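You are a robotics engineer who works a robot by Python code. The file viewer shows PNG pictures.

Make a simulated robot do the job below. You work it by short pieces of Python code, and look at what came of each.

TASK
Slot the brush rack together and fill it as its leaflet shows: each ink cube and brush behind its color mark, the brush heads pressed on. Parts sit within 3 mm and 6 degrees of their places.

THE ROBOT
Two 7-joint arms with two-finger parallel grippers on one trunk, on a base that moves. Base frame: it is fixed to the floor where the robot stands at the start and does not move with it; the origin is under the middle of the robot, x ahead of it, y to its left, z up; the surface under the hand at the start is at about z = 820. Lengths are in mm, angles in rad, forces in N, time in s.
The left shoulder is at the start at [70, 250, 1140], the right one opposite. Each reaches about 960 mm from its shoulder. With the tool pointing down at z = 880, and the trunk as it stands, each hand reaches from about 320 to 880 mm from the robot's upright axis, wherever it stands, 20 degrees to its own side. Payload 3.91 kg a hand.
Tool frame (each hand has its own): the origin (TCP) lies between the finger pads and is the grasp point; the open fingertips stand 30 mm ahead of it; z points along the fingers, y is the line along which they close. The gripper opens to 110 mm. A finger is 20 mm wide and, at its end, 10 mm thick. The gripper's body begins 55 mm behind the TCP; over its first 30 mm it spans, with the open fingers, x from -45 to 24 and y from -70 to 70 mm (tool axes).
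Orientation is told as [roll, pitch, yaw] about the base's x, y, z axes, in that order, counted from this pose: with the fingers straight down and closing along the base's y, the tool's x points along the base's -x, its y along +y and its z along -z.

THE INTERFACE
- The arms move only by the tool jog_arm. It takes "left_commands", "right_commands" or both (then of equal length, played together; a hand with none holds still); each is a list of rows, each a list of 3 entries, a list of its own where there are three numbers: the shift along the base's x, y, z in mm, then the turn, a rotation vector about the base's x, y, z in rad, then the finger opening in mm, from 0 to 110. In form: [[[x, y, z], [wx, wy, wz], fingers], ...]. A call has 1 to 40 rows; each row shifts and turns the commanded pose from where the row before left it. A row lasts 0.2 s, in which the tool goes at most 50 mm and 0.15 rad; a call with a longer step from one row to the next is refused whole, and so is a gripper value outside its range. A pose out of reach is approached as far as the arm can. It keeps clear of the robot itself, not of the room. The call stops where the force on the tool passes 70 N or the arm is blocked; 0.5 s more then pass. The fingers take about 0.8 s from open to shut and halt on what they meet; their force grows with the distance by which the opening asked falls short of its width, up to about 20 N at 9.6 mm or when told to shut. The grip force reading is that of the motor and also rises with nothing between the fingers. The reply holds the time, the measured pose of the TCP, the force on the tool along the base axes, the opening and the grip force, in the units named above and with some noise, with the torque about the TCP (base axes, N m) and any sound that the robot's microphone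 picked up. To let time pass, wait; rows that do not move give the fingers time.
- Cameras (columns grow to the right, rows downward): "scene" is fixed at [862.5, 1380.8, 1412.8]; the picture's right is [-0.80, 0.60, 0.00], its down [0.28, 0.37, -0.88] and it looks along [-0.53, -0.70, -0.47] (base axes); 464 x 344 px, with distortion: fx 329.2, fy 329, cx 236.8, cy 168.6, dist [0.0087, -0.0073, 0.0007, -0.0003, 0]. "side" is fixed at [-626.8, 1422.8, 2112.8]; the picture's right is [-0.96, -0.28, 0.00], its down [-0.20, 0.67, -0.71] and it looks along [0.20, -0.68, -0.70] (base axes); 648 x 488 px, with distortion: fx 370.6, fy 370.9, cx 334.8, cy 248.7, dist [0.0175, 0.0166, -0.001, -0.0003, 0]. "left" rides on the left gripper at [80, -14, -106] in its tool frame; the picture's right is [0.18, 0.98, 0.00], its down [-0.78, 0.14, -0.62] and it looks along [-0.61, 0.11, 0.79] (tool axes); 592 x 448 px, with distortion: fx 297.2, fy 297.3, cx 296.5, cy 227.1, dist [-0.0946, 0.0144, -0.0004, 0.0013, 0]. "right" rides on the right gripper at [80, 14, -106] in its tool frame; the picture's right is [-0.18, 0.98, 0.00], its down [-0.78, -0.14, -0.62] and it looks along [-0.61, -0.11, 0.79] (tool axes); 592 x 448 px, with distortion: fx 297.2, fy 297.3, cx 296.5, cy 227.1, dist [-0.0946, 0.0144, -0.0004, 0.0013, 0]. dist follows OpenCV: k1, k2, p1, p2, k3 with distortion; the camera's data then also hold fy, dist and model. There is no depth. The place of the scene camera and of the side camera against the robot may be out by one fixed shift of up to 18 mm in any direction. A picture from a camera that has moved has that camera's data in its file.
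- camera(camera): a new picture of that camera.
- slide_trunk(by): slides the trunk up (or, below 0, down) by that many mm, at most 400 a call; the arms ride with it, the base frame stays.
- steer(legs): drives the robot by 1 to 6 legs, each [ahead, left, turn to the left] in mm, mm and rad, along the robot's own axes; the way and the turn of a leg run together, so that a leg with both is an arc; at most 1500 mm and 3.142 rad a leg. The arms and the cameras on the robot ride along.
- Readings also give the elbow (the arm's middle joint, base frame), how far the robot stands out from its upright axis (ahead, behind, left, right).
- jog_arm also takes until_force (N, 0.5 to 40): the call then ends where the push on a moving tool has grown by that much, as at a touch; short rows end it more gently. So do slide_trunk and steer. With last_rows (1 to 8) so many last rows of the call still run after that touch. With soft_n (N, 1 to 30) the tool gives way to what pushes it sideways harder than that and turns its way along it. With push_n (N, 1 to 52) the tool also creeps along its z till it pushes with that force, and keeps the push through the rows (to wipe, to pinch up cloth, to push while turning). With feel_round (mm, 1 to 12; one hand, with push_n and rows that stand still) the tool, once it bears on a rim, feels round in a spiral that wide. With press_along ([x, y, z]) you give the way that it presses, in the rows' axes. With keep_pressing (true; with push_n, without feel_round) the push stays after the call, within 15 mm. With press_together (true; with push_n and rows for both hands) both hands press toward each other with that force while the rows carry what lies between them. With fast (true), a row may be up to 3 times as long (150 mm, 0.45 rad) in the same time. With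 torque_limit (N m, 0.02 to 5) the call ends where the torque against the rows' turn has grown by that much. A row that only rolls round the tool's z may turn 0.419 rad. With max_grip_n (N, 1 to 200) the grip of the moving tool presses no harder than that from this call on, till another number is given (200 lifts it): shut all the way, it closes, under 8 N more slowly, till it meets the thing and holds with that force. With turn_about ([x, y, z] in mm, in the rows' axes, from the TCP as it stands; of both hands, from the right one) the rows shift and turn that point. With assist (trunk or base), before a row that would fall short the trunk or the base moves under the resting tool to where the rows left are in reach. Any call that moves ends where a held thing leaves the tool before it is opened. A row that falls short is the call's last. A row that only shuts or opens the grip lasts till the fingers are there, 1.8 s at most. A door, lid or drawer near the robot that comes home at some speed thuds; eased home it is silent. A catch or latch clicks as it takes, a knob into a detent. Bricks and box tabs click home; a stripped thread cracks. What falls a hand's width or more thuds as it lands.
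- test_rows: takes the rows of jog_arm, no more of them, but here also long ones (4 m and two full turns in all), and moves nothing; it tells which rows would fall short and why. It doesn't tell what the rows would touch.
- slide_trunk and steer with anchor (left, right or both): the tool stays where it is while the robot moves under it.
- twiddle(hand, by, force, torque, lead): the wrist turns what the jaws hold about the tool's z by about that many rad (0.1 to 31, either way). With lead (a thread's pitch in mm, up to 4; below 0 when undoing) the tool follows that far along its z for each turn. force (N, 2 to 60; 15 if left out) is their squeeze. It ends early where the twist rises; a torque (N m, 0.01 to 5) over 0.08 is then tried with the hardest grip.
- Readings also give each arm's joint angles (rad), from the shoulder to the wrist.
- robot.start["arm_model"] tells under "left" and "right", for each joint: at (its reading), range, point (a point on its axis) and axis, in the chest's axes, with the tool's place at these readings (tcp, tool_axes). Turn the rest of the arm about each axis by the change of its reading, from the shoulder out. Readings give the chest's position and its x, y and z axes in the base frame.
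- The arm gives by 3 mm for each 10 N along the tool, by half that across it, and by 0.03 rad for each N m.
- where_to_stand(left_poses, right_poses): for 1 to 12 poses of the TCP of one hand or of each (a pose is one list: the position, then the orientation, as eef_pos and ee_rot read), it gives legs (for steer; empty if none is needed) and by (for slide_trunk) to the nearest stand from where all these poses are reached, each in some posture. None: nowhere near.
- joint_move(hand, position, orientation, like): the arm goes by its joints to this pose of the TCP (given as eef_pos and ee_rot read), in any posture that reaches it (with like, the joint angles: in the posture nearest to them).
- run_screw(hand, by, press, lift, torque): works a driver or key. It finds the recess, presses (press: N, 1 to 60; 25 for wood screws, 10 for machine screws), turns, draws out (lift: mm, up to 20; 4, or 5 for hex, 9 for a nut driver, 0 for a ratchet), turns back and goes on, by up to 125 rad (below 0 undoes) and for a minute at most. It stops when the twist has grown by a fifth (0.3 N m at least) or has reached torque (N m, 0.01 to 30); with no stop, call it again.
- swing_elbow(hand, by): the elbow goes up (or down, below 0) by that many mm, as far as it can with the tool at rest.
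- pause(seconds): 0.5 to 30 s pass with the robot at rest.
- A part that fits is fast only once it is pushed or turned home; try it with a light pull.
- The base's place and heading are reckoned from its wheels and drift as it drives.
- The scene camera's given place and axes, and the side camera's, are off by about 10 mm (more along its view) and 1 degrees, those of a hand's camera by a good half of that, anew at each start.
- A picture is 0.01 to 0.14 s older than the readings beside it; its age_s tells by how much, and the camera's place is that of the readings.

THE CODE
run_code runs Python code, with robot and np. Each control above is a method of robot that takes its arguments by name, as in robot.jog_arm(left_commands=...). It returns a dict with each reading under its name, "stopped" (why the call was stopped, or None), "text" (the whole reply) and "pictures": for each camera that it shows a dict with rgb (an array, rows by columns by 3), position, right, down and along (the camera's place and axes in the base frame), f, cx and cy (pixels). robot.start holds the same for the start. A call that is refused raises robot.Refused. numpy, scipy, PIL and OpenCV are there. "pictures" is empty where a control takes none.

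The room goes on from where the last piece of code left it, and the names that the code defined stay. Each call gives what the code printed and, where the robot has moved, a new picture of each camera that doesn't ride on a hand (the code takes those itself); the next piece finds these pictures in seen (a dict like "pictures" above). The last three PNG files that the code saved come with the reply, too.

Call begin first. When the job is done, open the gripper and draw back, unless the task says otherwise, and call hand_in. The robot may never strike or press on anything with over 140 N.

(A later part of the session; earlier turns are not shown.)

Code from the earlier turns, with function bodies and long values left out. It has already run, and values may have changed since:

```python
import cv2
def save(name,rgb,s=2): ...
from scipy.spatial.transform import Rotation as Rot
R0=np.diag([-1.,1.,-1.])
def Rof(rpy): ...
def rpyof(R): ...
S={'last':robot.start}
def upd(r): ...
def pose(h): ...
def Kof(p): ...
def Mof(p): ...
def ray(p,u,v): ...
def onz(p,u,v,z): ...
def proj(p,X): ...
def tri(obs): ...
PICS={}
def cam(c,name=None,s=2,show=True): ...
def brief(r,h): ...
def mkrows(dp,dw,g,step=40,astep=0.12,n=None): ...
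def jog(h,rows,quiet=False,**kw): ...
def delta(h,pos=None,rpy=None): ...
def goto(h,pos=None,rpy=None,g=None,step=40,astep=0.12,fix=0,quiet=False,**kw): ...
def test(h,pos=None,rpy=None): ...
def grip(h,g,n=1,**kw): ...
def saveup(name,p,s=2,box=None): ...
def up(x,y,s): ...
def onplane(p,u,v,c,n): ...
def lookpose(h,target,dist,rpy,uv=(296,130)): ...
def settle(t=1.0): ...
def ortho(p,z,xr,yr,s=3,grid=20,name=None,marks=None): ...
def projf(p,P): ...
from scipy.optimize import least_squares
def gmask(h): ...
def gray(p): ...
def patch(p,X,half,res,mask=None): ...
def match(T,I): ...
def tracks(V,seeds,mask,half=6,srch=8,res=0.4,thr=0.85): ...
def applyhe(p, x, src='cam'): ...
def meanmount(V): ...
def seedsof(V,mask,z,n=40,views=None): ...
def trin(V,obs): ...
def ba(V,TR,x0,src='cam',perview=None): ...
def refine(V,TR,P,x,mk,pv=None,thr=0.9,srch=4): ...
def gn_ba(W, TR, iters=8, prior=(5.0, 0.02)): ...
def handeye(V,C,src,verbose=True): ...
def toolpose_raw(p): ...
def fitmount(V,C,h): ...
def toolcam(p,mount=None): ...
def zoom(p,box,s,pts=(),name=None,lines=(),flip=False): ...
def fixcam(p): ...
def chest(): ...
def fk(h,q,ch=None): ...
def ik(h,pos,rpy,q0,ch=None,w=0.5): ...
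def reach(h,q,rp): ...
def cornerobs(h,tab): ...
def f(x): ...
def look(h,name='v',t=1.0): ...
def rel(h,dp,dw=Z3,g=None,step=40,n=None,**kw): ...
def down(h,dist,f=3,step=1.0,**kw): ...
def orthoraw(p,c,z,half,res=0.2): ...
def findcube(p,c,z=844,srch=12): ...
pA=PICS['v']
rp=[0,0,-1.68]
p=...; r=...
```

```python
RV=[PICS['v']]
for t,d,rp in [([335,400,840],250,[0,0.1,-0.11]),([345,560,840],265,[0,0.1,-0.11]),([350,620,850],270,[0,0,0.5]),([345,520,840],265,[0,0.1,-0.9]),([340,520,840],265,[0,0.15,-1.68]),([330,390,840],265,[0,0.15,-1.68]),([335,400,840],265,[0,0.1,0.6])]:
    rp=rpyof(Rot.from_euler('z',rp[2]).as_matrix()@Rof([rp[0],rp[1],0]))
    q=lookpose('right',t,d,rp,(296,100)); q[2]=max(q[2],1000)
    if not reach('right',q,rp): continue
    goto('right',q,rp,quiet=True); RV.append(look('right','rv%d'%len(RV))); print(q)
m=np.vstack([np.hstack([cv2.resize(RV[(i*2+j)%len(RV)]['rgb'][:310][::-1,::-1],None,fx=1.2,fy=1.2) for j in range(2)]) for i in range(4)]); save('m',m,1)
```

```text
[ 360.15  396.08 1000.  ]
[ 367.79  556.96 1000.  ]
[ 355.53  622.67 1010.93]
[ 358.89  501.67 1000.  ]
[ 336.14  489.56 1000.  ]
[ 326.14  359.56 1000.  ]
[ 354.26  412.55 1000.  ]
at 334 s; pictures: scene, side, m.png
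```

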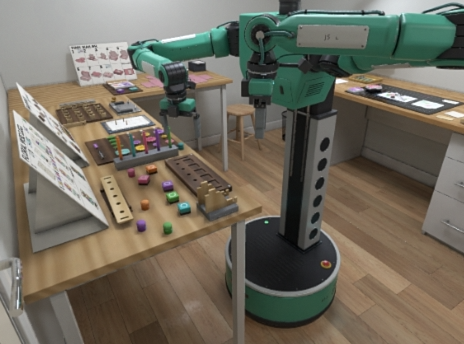

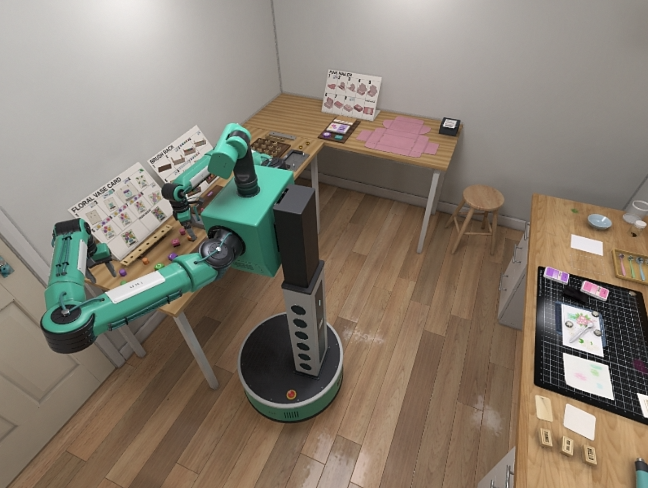

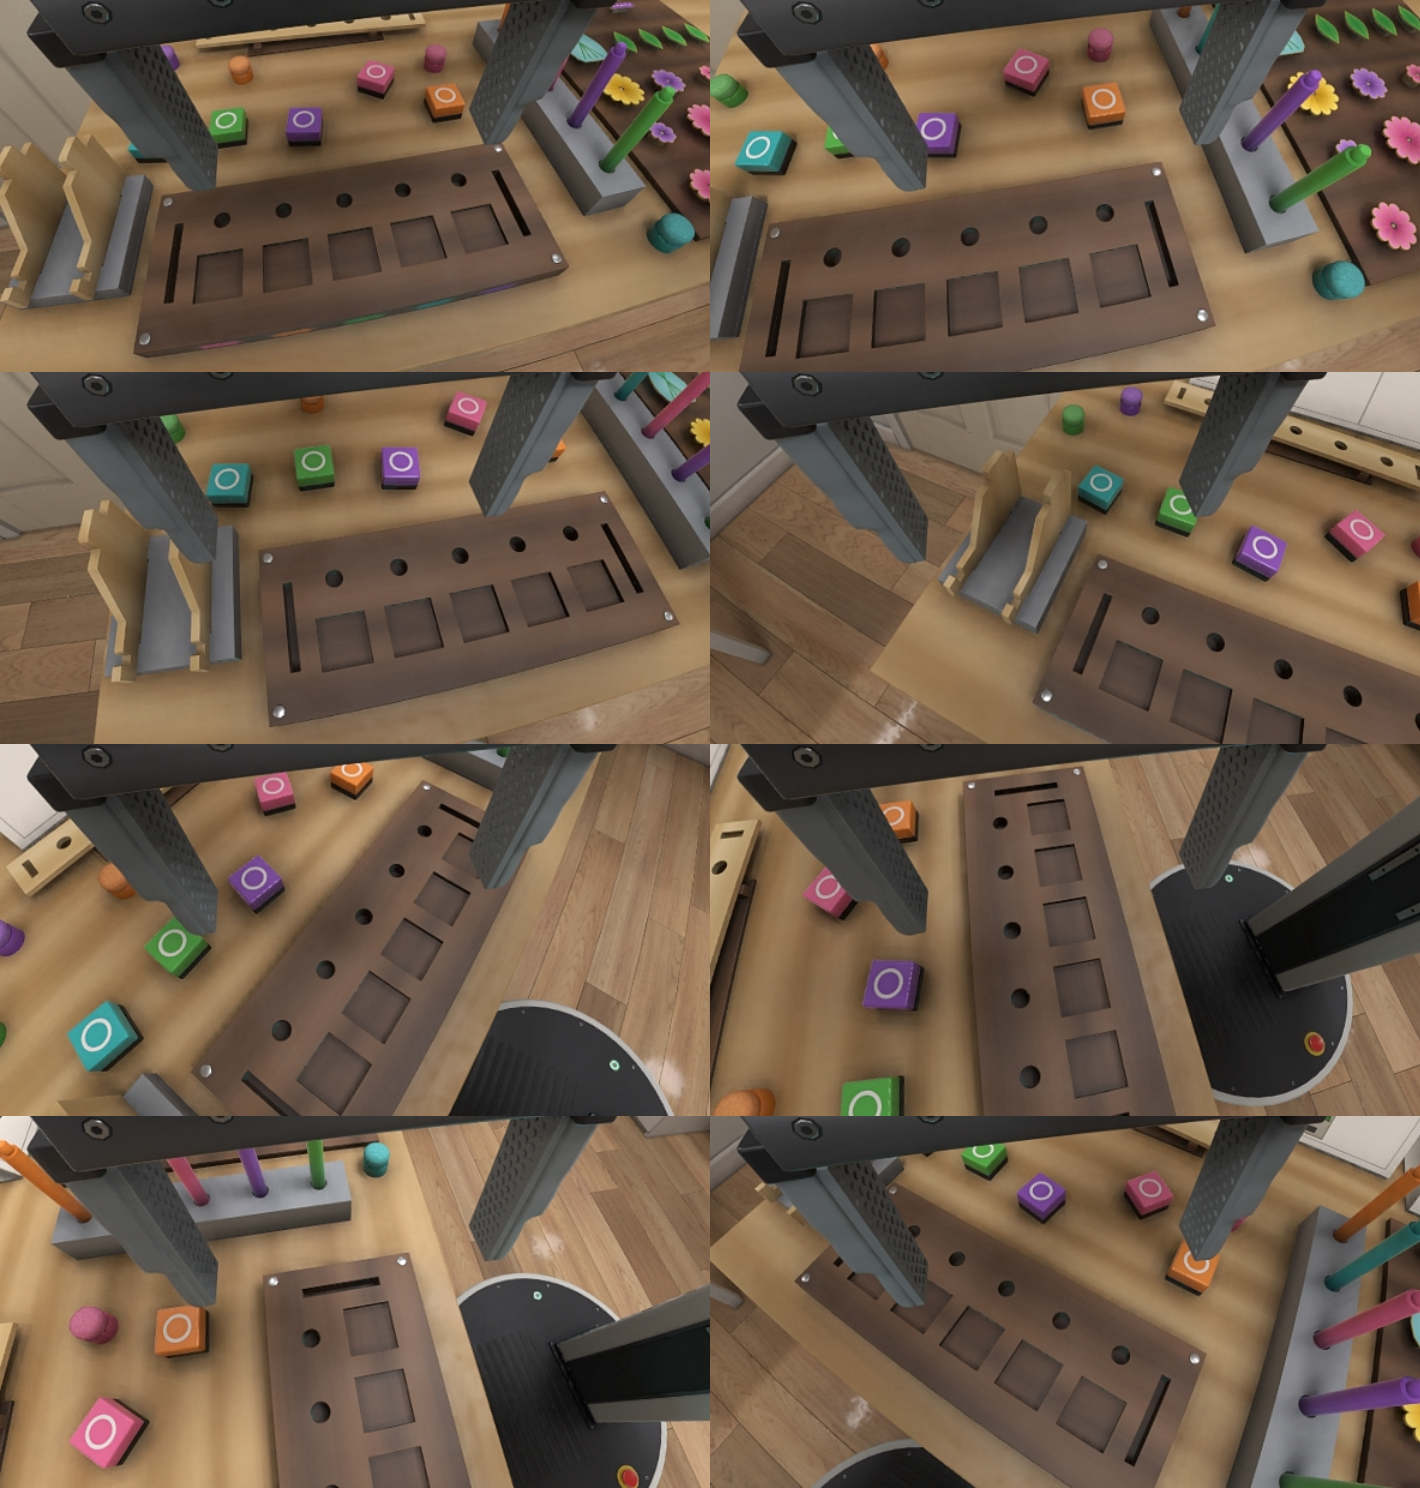

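```python
mkR=gmask('right')
seeds=[(k,X) for k,X in seedsof(RV,mkR,843,70) if 255<X[0]<540 and 300<X[1]<650]
TRk=tracks(RV,seeds,mkR,half=8,srch=4,thr=0.85); print(len(seeds),len(TRk))
RVb,PR=gn_ba(RV,TRk,prior=(0.7,0.002))
print(np.array([b['position']-a['position'] for a,b in zip(RV,RVb)]))
inb=[P for P in PR if abs((P[0]-338)-0.11*(P[1]-468))<55]; print(np.sort(np.array(inb)[:,2]))
print(np.sort(np.array([P for P in PR if P[0]>430])[:,2]))
a=ortho(RVb[0],842,(250,420),(290,640),s=4,grid=10); b=ortho(RVb[2],842,(250,420),(290,640),s=4,grid=10); save('m',np.vstack([a,b]),1)
```

```text
231 139
median px 0.08920371614319111 [114, 116, 126, 69, 104, 101, 64, 81]
[[-0.38  0.28  0.18]
 [-0.56 -1.12 -0.69]
 [ 0.61 -0.52  1.18]
 [ 0.17  0.31  1.07]
 [ 0.16  0.14  0.09]
 [-0.4  -0.27 -0.6 ]
 [ 0.32  0.64 -0.45]
 [ 0.08  0.54 -0.78]]
[839.98 840.14 840.25 840.26 840.28 840.3  840.31 840.31 840.31 840.32
 840.35 840.36 840.37 840.37 840.41 840.45 840.46 840.47 840.5  840.52
 840.55 840.62 840.65 840.67 840.68 840.69 840.75 840.75 840.76 840.77
 840.78 840.81 840.86 840.88 840.88 840.89 840.9  840.9  840.91 840.93
 840.93 840.93 840.93 840.95 840.96 840.97 840.97 840.97 840.98 840.98
 840.99 840.99 840.99 841.   841.01 841.01 841.01 841.01 841.02 841.02
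 841.03 841.03 841.03 841.04 841.04 841.04 841.05 841.05 841.05 841.06
 841.07 841.07 841.09 841.09 841.1  841.11 841.14 841.14 841.15 841.16
 841.17 841.18 841.2  841.2  841.22 841.22 841.22 841.23 841.25 841.26
 841.26 841.26 841.26 841.27 841.27 841.29 841.3  841.3  841.33 841.33
 841.34 841.34 841.35 841.36 841.37 841.41 841.41 841.42 841.44 841.44
 841.47 841.49 841.51 841.51 841.52 841.58 841.63]
[828.48 829.13 843.44 844.8  844.98 845.   845.02 845.04 845.07 845.07
 845.08 845.08 845.09 845.1  845.1  845.1  845.1  845.11 845.13 845.56
 845.58 845.6 ]
at 334 s; pictures: m.png
```

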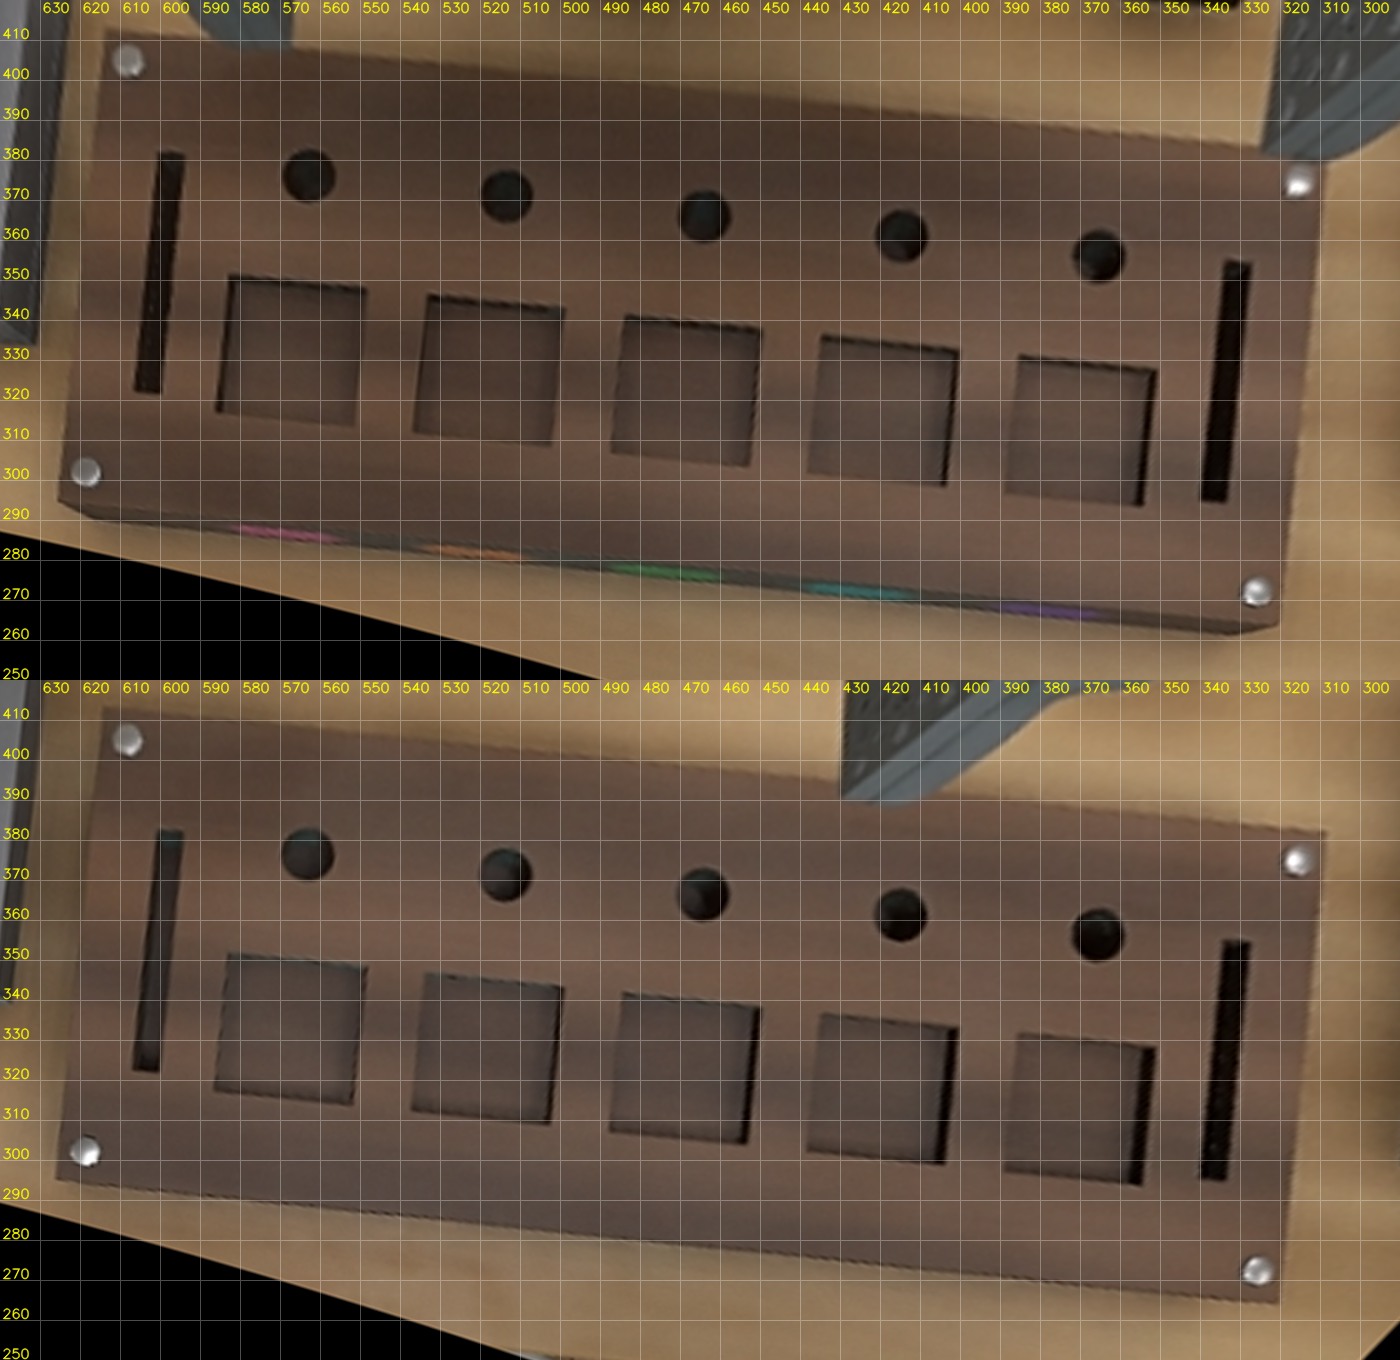

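```python
from scipy.ndimage import map_coordinates, gaussian_filter
def seg(a,b,n,step=2.,trim=1.5):
    a=np.array(a,float);b=np.array(b,float);L=np.linalg.norm(b-a);t=(b-a)/L
    s=np.linspace(trim,L-trim,n if n else max(2,int((L-2*trim)/step)+1))
    return a+s[:,None]*t,np.tile(t,(len(s),1))
def rect(cx,cy,hx,hy,z=0,nx=12,ny=12,trim=1.5):
    # counter-clockwise from above; outward normal = tangent x up
    c=[(cx+hx,cy-hy,z),(cx+hx,cy+hy,z),(cx-hx,cy+hy,z),(cx-hx,cy-hy,z)]
    o=[seg(c[i],c[(i+1)%4],(ny,nx)[i%2],trim=trim) for i in range(4)]
    return np.vstack([a for a,b in o]),np.vstack([b for a,b in o])
def circ(cx,cy,r,z=0,n=24):
    a=np.arange(n)*2*np.pi/n
    return np.stack([cx+r*np.cos(a),cy+r*np.sin(a),np.full(n,float(z))],1),np.stack([-np.sin(a),np.cos(a),0*a],1)
def cat(L): return np.vstack([a for a,b in L]),np.vstack([b for a,b in L])
def edgefind(p,P,T,N,R=3.,pol=1,mask=None,minc=1.5,img=None):
    # pol=+1: brighter on the +N side; 0: any edge (colour)
    u=projf(p,P); t=projf(p,P+0.2*T)-u; t/=np.linalg.norm(t,axis=1,keepdims=True)+1e-9
    n=np.stack([t[:,1],-t[:,0]],1); n*=np.sign(((projf(p,P+0.2*N)-u)*n).sum(1))[:,None]
    s=np.arange(-R-1,R+1.01,0.25); pr=0
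    ims=[gray(p)] if img is None else img
    G=[]
    for im in ims:
        pr=0
        for o in(-0.7,0,0.7):
            q=(u[:,None]+o*t[:,None]+s[None,:,None]*n[:,None]).astype(np.float32)
            pr=pr+cv2.remap(im,q[...,0],q[...,1],cv2.INTER_CUBIC)/3
        G.append(gaussian_filter(pr,(0,2),order=(0,1),mode='nearest')*4)
    pol=np.broadcast_to(pol,(len(P),))
    g=np.where(pol[:,None]==0,np.sqrt(np.mean(np.square(G),0)),G[0]*pol[:,None])
    k=(g*np.exp(-(s/(1.3*R))**2)*(abs(s)<=R)).argmax(1); i=np.arange(len(P))
    for _ in range(3):
        k=np.clip(k,1,len(s)-2); k=k+(g[i,k+1]>g[i,k])*1-((g[i,k-1]>g[i,k])&(g[i,k+1]<=g[i,k]))*1
    k=np.clip(k,1,len(s)-2); a,b,c=g[i,k-1],g[i,k],g[i,k+1]
    d=s[k]+0.25*np.clip((a-c)/(2*(a-2*b+c)-1e-9),-1,1)
    ok=(b>minc)&(abs(d)<R)&(u[:,0]>5)&(u[:,0]<586)&(u[:,1]>5)&(u[:,1]<442)
    if mask is not None: ok&=mask[np.clip(u[:,1].astype(int),0,447),np.clip(u[:,0].astype(int),0,591)]>0
    return u+d[:,None]*n,n,ok,b
def handmask(p,extra=()):
    h=p['hand']; m=np.full((448,592),255,np.uint8); tc=toolcam(p); w=p.get('w',110)/2
    cv2.fillPoly(m,[np.array([(0,325),(592,245),(592,448),(0,448)] if h=='right' else [(0,245),(592,315),(592,448),(0,448)],np.int32)],0)
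    bx=[]
    for sy in(-1,1):
        bx.append([[x,sy*y,z] for x in(-10.5,10.5) for y in(w-0.5,w+12) for z in(31,5)])
        bx.append([[x,sy*y,z] for x in(-12,12) for y in(w-0.5,w+19) for z in(8,-55)])
        bx.append([[x,sy*y,z] for x in(-20,22) for y in(w-0.5,w+25) for z in(-48,-60)])
    for b in bx+list(extra): cv2.fillConvexPoly(m,cv2.convexHull(projf(tc,np.array(b,float)).astype(np.int32)),0)
    return cv2.erode(m,np.ones((5,5),np.uint8),borderValue=0)
def rackmodel(m):
    pit,hx,hr,px,ph,sx,sy,sl,sw=m
    return cat([circ(hx,k*pit,hr) for k in range(-2,3)]+[rect(px,k*pit,ph,ph) for k in range(-2,3)]+[rect(sx,k*sy,sl,sw,nx=24,ny=3) for k in(-1,1)])
def Rz(a): return Rot.from_euler('z',a).as_matrix()
UP=np.array([0,0,1.])
x=np.array([338,467,841,0,0,-0.101, 49.6,28.5,6.6,-15.5,17.4,0,134.2,30,3.4])
def place(x):
    P,T=rackmodel(np.r_[x[6:11],0,x[12:]]); R=Rot.from_rotvec([x[3],x[4],0]).as_matrix()@Rz(x[5]); return P@R.T+x[:3],T@R.T
for it,Rr in enumerate((4,3,2,1.5,1.5)):
    P,T=place(x); E=[edgefind(p,P,T,np.cross(T,UP),Rr,1,handmask(p),2.5) for p in RVb]
    def f(x):
        P,T=place(x); return np.concatenate([((projf(p,P)-e[0])*e[1]).sum(1)[e[2]] for p,e in zip(RVb,E)]+[[x[11]]])
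    s=least_squares(f,x,loss='cauchy',f_scale=0.3,x_scale='jac'); x=s.x
print(x[:3],x[3:6]*1000,x[6:],np.median(abs(s.fun)),len(s.fun))
RX=x.copy()
P,T=place(x); zoom(RVb[2],(60,0,400,200),4,pts=[],lines=[[a,a+1e-3] for a in projf(RVb[2],P)],name='m',flip=True);
```

```text
[338.66 466.71 840.9 ] [  -0.15   -3.43 -101.33] [ 49.79  27.93   6.63 -15.94  17.68  -0.   134.49  30.35   3.5 ] 0.09751674427027641 3041
at 334 s; pictures: m.png
```

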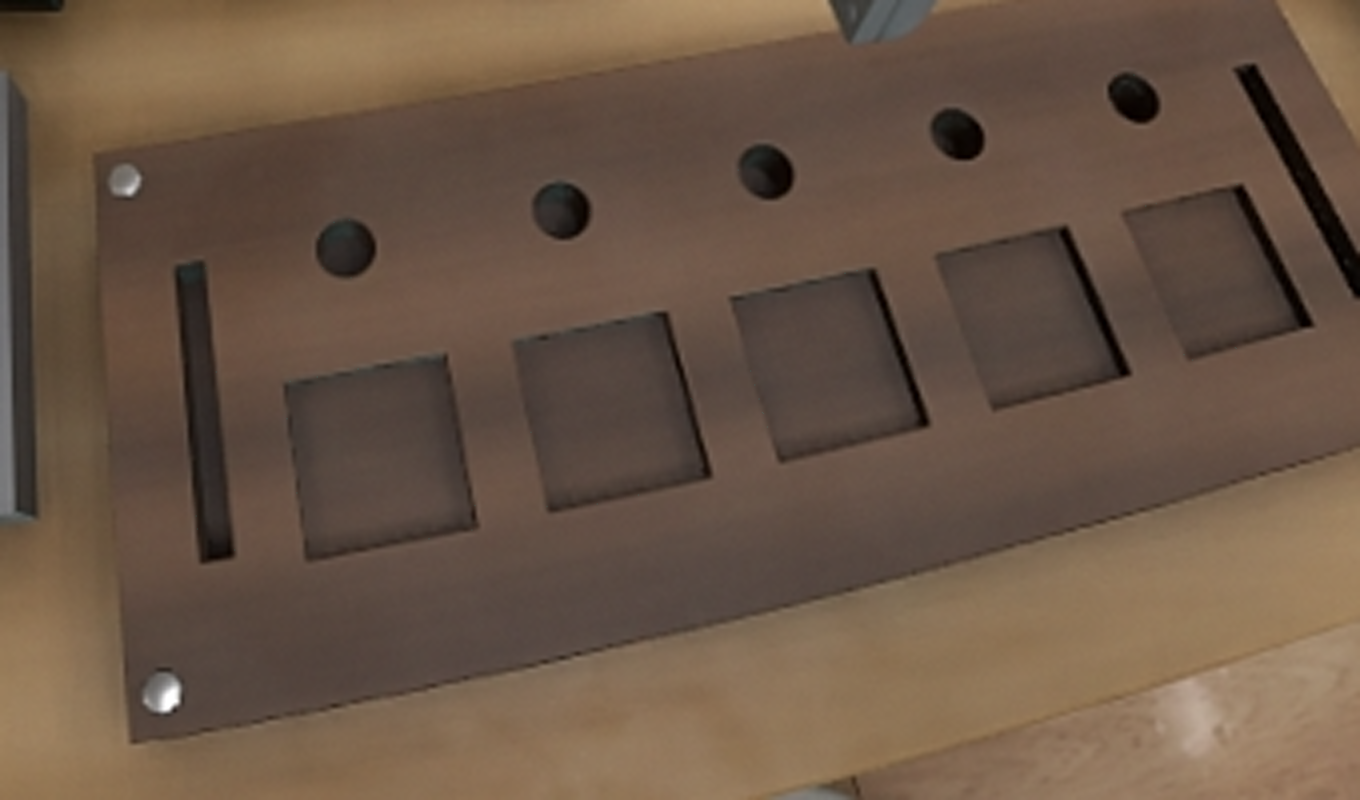

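```python
RK={'t':np.array([338.7,466.7,840.]),'R':Rz(-0.1013),'yaw':-0.1013}
RM=[50,28.05,6.63,-16,17.7,0,135,30.45,3.5]
def torack(p):
    q=dict(p); R,t=RK['R'],RK['t']
    q['position']=R.T@(p['position']-t); q['right'],q['down'],q['along']=Mof(p)@R
    q['T']=R.T@(p['T']-t); q['R']=R.T@p['R']; return q
def movecam(p,x,c):
    q=dict(p); R=Rot.from_rotvec(x[3:6]).as_matrix()
    q['position']=c+R@(p['position']-c)+x[:3]; q['T']=c+R@(p['T']-c)+x[:3]; q['R']=R@p['R']
    q['right'],q['down'],q['along']=Mof(p)@R.T; return q
USE={'holes':[-2,-1,0,1,2],'pockets':[-2,-1,0,1,2],'slots':[-1,1],'outline':True,'extra':[]}
OUT=[0,0,59.9,154]
def model_edges(campos):
    pit,hx,hr,px,ph,sx,sy,sl,sw=RM
    L=[circ(hx,k*pit,hr) for k in USE['holes']]+[rect(px,k*pit,ph,ph) for k in USE['pockets']]+[rect(sx,k*sy,sl,sw,nx=24,ny=3) for k in USE['slots']]
    if USE['outline']:
        P,T=rect(*OUT,nx=24,ny=50,trim=3); N=np.cross(T,UP); v=campos-P; v/=np.linalg.norm(v,axis=1,keepdims=True)
        k=(N*v).sum(1)<-0.03; L.append((P[k],T[k]))
        k=(N*v).sum(1)>0.15; L.append((P[k]-[0,0,20],T[k])) if USE.get('foot') else None
    return cat(L+USE['extra'])
def locate(p,extra=(),prior=(1.5,0.004),rs=(4,3,2,1.5),show=None,occ=()):
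    q0=torack(p); c=q0['T']; x=np.zeros(6); mask=handmask(p,extra)
    for b in occ: cv2.fillConvexPoly(mask,cv2.convexHull(np.clip(projf(q0,np.array(b,float)),-2000,2000).astype(np.int32)),0)
    P,T=model_edges(q0['position']); N=np.cross(T,UP); pr=np.repeat(prior,3)
    for Rr in rs:
        u,n,ok,b=edgefind(movecam(q0,x,c),P,T,N,Rr,1,mask,2.0)
        def f(x):
            r=((projf(movecam(q0,x,c),P[ok])-u[ok])*n[ok]).sum(1); sc=0.15*Rr
            return np.r_[np.sign(r)*sc*np.sqrt(np.log1p((r/sc)**2))/0.3,x/pr]
        s=least_squares(f,x,x_scale=pr); x=s.x
    q=movecam(q0,x,c); r=((projf(q,P[ok])-u[ok])*n[ok]).sum(1)
    q['fit']=dict(n=int(ok.sum()),good=int((abs(r)<0.4).sum()),med=round(float(np.median(abs(r))),2) if ok.any() else None,dx=x[:3],dw=x[3:]*1000,sd=np.sqrt(np.diag(np.linalg.inv(s.jac.T@s.jac)))[:3])
    if show: zoom(p,(0,0,592,330),2.5,pts=projf(q,P[ok][abs(r)<0.4]),name=show,flip=True)
    return q
def rpR(R): return Rot.from_matrix(R@R0.T).as_euler('xyz')
def W(X): return RK['t']+RK['R']@np.array(X,float)
def Wr(yaw,pitch=0,roll=0): return rpyof(Rz(RK['yaw']+yaw)@Rof([roll,pitch,0]))
USE['outline']=False
RVr=[locate(p) for p in RV]
for q in RVr: print(q['fit'])
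x=np.array(OUT,float)
for Rr in(3,2):
    P,T=rect(*x,nx=24,ny=50,trim=3); N=np.cross(T,UP); E=[]
    for q in RVr:
        u,n,ok,b=edgefind(q,P,T,N,Rr,1,handmask(q),2); v=q['position']-P; v/=np.linalg.norm(v,axis=1,keepdims=True); E.append((u,n,ok&((N*v).sum(1)<-0.03)))
    s=least_squares(lambda x:np.concatenate([((projf(q,rect(*x,nx=24,ny=50,trim=3)[0])-e[0])*e[1]).sum(1)[e[2]] for q,e in zip(RVr,E)]),x,loss='cauchy',f_scale=0.3); x=s.x
print(x,np.median(abs(s.fun))); OUT=list(x); USE['outline']=True
rp=Wr(1.25,-0.45); q=lookpose('right',[385,660,880],215,rp,(296,130)); print(q,q+Rof(rp)@[0,0,30])
if reach('right',q,rp):
    goto('right',q,rp); p=look('right','pn1'); saveup('v',p,2.5,(0,0,592,310))
```

```text
{'n': 468, 'good': 465, 'med': 0.08, 'dx': array([-0.1 ,  0.4 ,  0.48]), 'dw': array([-0.69,  1.64,  0.38]), 'sd': array([0.28, 0.15, 0.08])}
{'n': 468, 'good': 453, 'med': 0.09, 'dx': array([-0.31, -0.75, -0.25]), 'dw': array([-0.96,  0.09,  1.14]), 'sd': array([0.29, 0.12, 0.1 ])}
{'n': 468, 'good': 459, 'med': 0.08, 'dx': array([ 0.72, -0.15,  1.  ]), 'dw': array([ 0.09,  4.02, -0.39]), 'sd': array([0.29, 0.11, 0.13])}
{'n': 274, 'good': 273, 'med': 0.07, 'dx': array([0.41, 0.64, 0.82]), 'dw': array([-2.13,  3.1 ,  0.48]), 'sd': array([0.45, 0.24, 0.25])}
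{'n': 392, 'good': 385, 'med': 0.1, 'dx': array([0.59, 0.29, 0.33]), 'dw': array([ 0.54,  2.56, -0.02]), 'sd': array([0.39, 0.15, 0.1 ])}
{'n': 414, 'good': 394, 'med': 0.1, 'dx': array([ 0.12, -0.44, -0.19]), 'dw': array([-1.38,  0.3 ,  0.44]), 'sd': array([0.36, 0.15, 0.13])}
{'n': 222, 'good': 201, 'med': 0.12, 'dx': array([-0.51,  0.34, -0.12]), 'dw': array([-2.25, -1.26,  0.19]), 'sd': array([0.51, 0.45, 0.17])}
{'n': 334, 'good': 326, 'med': 0.09, 'dx': array([ 0.21,  0.78, -0.14]), 'dw': array([ 1.01, -0.13,  0.03]), 'sd': array([0.42, 0.26, 0.11])}
[  0.02   0.05  60.17 155.  ] 0.17076410147901822
[367.28 621.93 973.07] [372.63 633.83 946.05]
right pos [367.  625.4 970.7] rot [0.0, -0.453, 1.149] F [-0.7 -0.7 -0.6] w 109.9 gf 0.1 stop None t 335.6
at 337 s; pictures: scene, side, v.png
```

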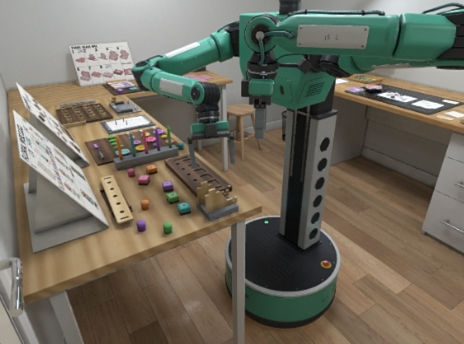

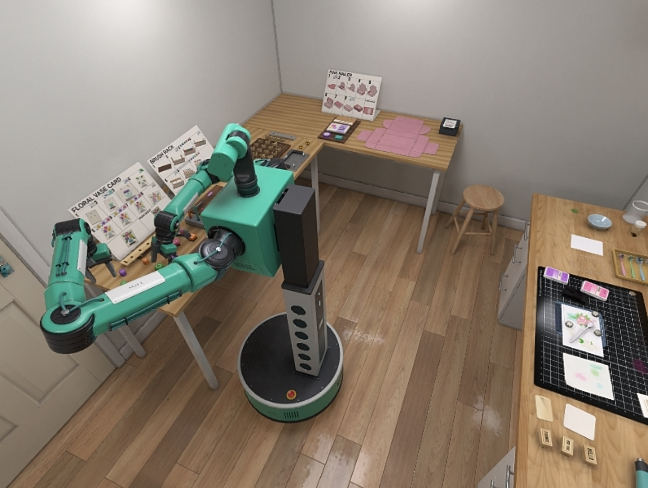

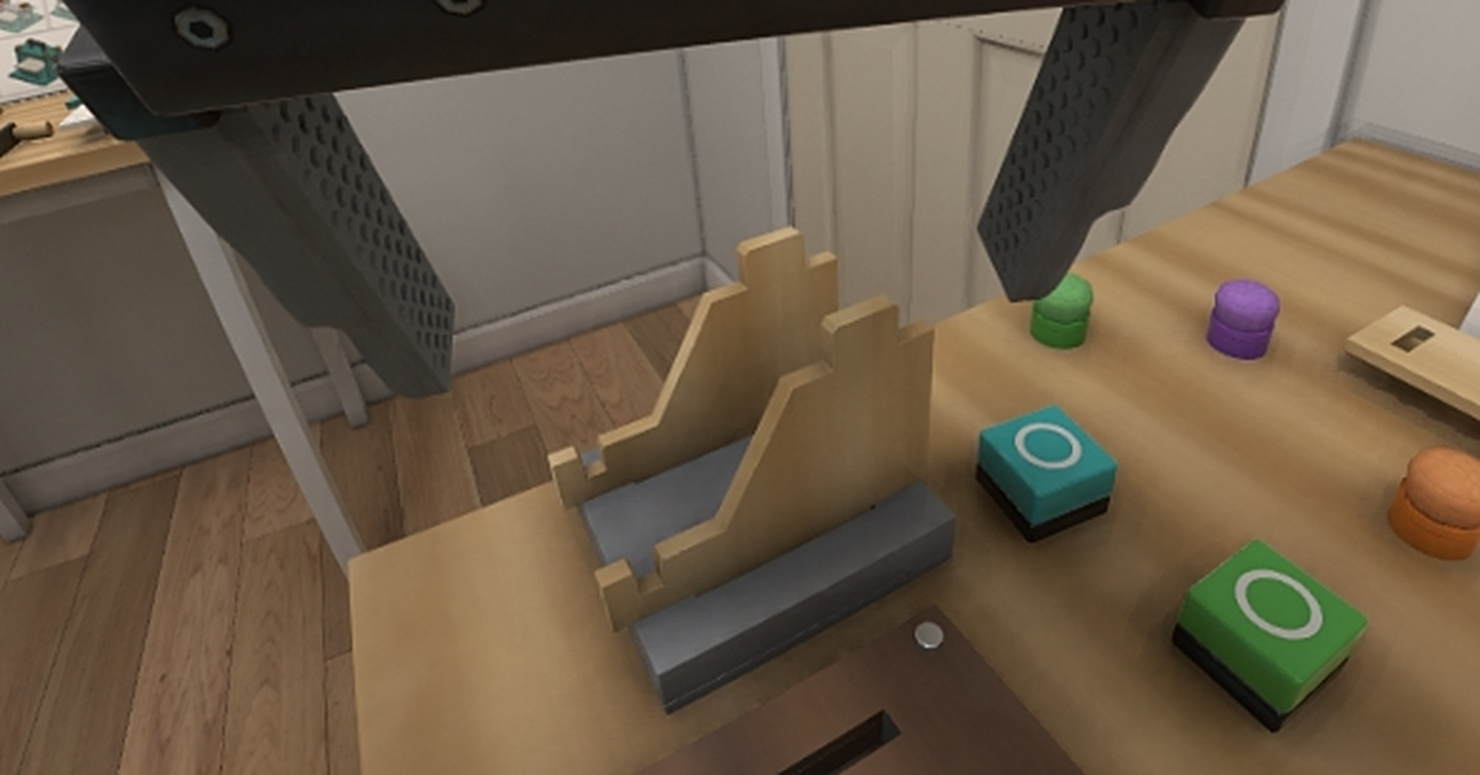

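```python
def rectify(p,O,e1,e2,r1,r2,s=6,grid=10,lines=()):
    O,e1,e2=[np.array(a,float) for a in(O,e1,e2)]
    a=r1[0]+(np.arange(int((r1[1]-r1[0])*s))+.5)/s; b=r2[1]-(np.arange(int((r2[1]-r2[0])*s))+.5)/s
    B,A=np.meshgrid(b,a,indexing='ij')
    uv=projf(p,(O+A[...,None]*e1+B[...,None]*e2).reshape(-1,3)).reshape(A.shape+(2,)).astype(np.float32)
    im=cv2.remap(p['rgb'],uv[...,0],uv[...,1],cv2.INTER_CUBIC); ov=im.copy()
    if grid:
        A1=np.arange(np.ceil(r1[0]/grid)*grid,r1[1],grid); B1=np.arange(np.ceil(r2[0]/grid)*grid,r2[1],grid)
        for x in A1: u=int((x-r1[0])*s); cv2.line(ov,(u,0),(u,im.shape[0]),(255,255,255),1)
        for y in B1: v=int((r2[1]-y)*s); cv2.line(ov,(0,v),(im.shape[1],v),(255,255,255),1)
        im=cv2.addWeighted(ov,0.25,im,0.75,0)
        for x in A1: cv2.putText(im,'%d'%x,(int((x-r1[0])*s)+2,12),0,0.42,(255,255,0),1,cv2.LINE_AA)
        for y in B1: cv2.putText(im,'%d'%y,(2,int((r2[1]-y)*s)-2),0,0.42,(255,255,0),1,cv2.LINE_AA)
    for L in lines:
        pts=np.array([[((x-r1[0])*s-.5)*16,((r2[1]-y)*s-.5)*16] for x,y in L],np.int32); cv2.polylines(im,[pts],False,(0,255,255),1,cv2.LINE_AA,4)
    return im
def top(p,z,xr,yr,s=6,grid=10,lines=()):
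    # picture's right = -Y, up = +X ; labels show -Y
    return rectify(p,[0,0,z],[0,-1,0],[1,0,0],(-yr[1],-yr[0]),xr,s,grid,[[(-y,x) for x,y in L] for L in lines])
pn=locate(PICS['pn1'],prior=(0.7,0.002)); print(pn['fit'],pn['position'])
RVr=[locate(p) for p in RV]
def up25(x,y): return 591-(x/2.5-.5),309-(y/2.5-.5)
a=zoom(RVr[2],(390,30,560,220),5); b=zoom(RVr[3],(270,90,420,280),5); save('m',np.hstack([a,b]),1)
```

```text
{'n': 37, 'good': 29, 'med': 0.09, 'dx': array([-0.01, -0.33,  0.69]), 'dw': array([-0.03, -0.18, -0.32]), 'sd': array([0.36, 0.3 , 0.52])} [-34.08  57.58 188.54]
at 337 s; pictures: m.png
```

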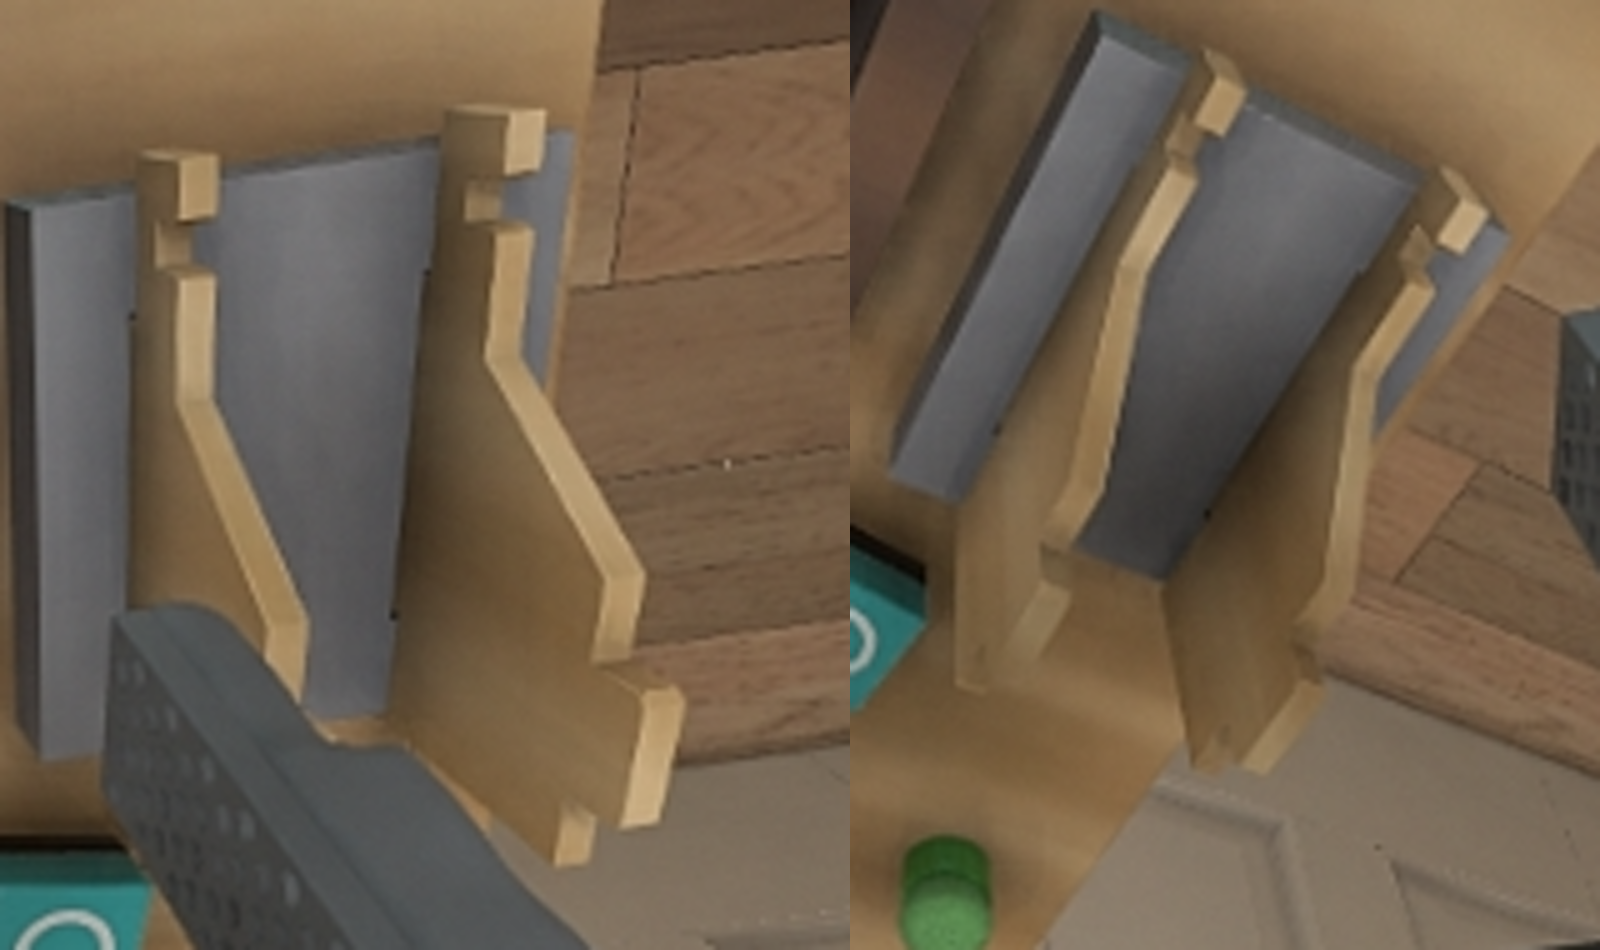

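```python
A=lambda x,y:(RVr[2],390+x/5-.5,30+y/5-.5); B=lambda x,y:(RVr[3],270+(x-850)/5-.5,90+y/5-.5); C=lambda x,y:(pn,*up25(x,y))
for n,o in dict(k1=[A(177,402),B(1117,265),C(724,523)],s1=[A(268,622),C(793,383)],f1=[A(180,163),C(607,581)],k2=[A(487,358),B(1352,370),C(662,420)],s2=[A(605,573),C(717,300)],t2=[A(620,827),C(803,236)],f2=[A(508,117),C(557,464)]).items():
    print(n,tri(o))
```

```text
k1 (array([ 14.53, 190.85,  24.38]), [0.62, 0.19, 0.69])
s1 (array([ 38.14, 190.77,  62.75]), [0.79, 0.79])
f1 (array([-19.67, 191.54,  21.9 ]), [0.98, 0.98])
k2 (array([ 15.9 , 242.  ,  20.99]), [0.98, 0.34, 1.32])
s2 (array([ 40.  , 242.04,  59.37]), [1.38, 1.38])
t2 (array([ 75.05, 244.22,  70.8 ]), [0.25, 0.25])
f2 (array([-19.53, 242.1 ,  19.91]), [0.75, 0.75])
at 337 s; pictures: none, as the robot has not moved
```

```python
rp=Wr(1.25,-0.1); q=W([20,110,150]); 
goto('right',[367,600,1000],Wr(1.25,-0.3),quiet=True)
goto('right',q,rp); pn2=locate(look('right','pn2'),occ=[]); print(pn2['fit'])
goto('right',[330,300,1080],Wr(0),quiet=True)
rp=Wr(-1.57,-0.35); q=W([25,265,140])
goto('left',[q[0],q[1]+40,1080],rp,g=110,quiet=True); goto('left',q,rp)
pl=look('left','pn3'); saveup('v',pl,2.5,(0,0,592,310))
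a=rectify(pn,[0,190.8,0],[1,0,0],[0,0,1],(-35,100),(-10,90),s=6); b=rectify(pn2,[0,190.8,0],[1,0,0],[0,0,1],(-35,100),(-10,90),s=6)
c=rectify(pn,[0,242.3,0],[1,0,0],[0,0,1],(-35,100),(-10,90),s=6); d=rectify(torack(pl),[0,248.3,0],[1,0,0],[0,0,1],(-35,100),(-10,90),s=6)
save('m',np.vstack([np.hstack([a,b]),np.hstack([c,d])]),1)
```

```text
right pos [370.1 574.  990.3] rot [0.0, -0.097, 1.152] F [-0.1  0.1 -0.5] w 109.9 gf 0.0 stop None t 338.2
{'n': 221, 'good': 209, 'med': 0.11, 'dx': array([ 0.55, -0.33, -0.29]), 'dw': array([3.64, 3.52, 1.4 ]), 'sd': array([0.35, 0.33, 0.14])}
left pos [388.3 724.9 978.8] rot [-0.004, -0.35, -1.672] F [-0.4  0.7 -0.9] w 110.0 gf 0.0 stop None t 345.3
at 346 s; pictures: scene, side, v.png, m.png
```

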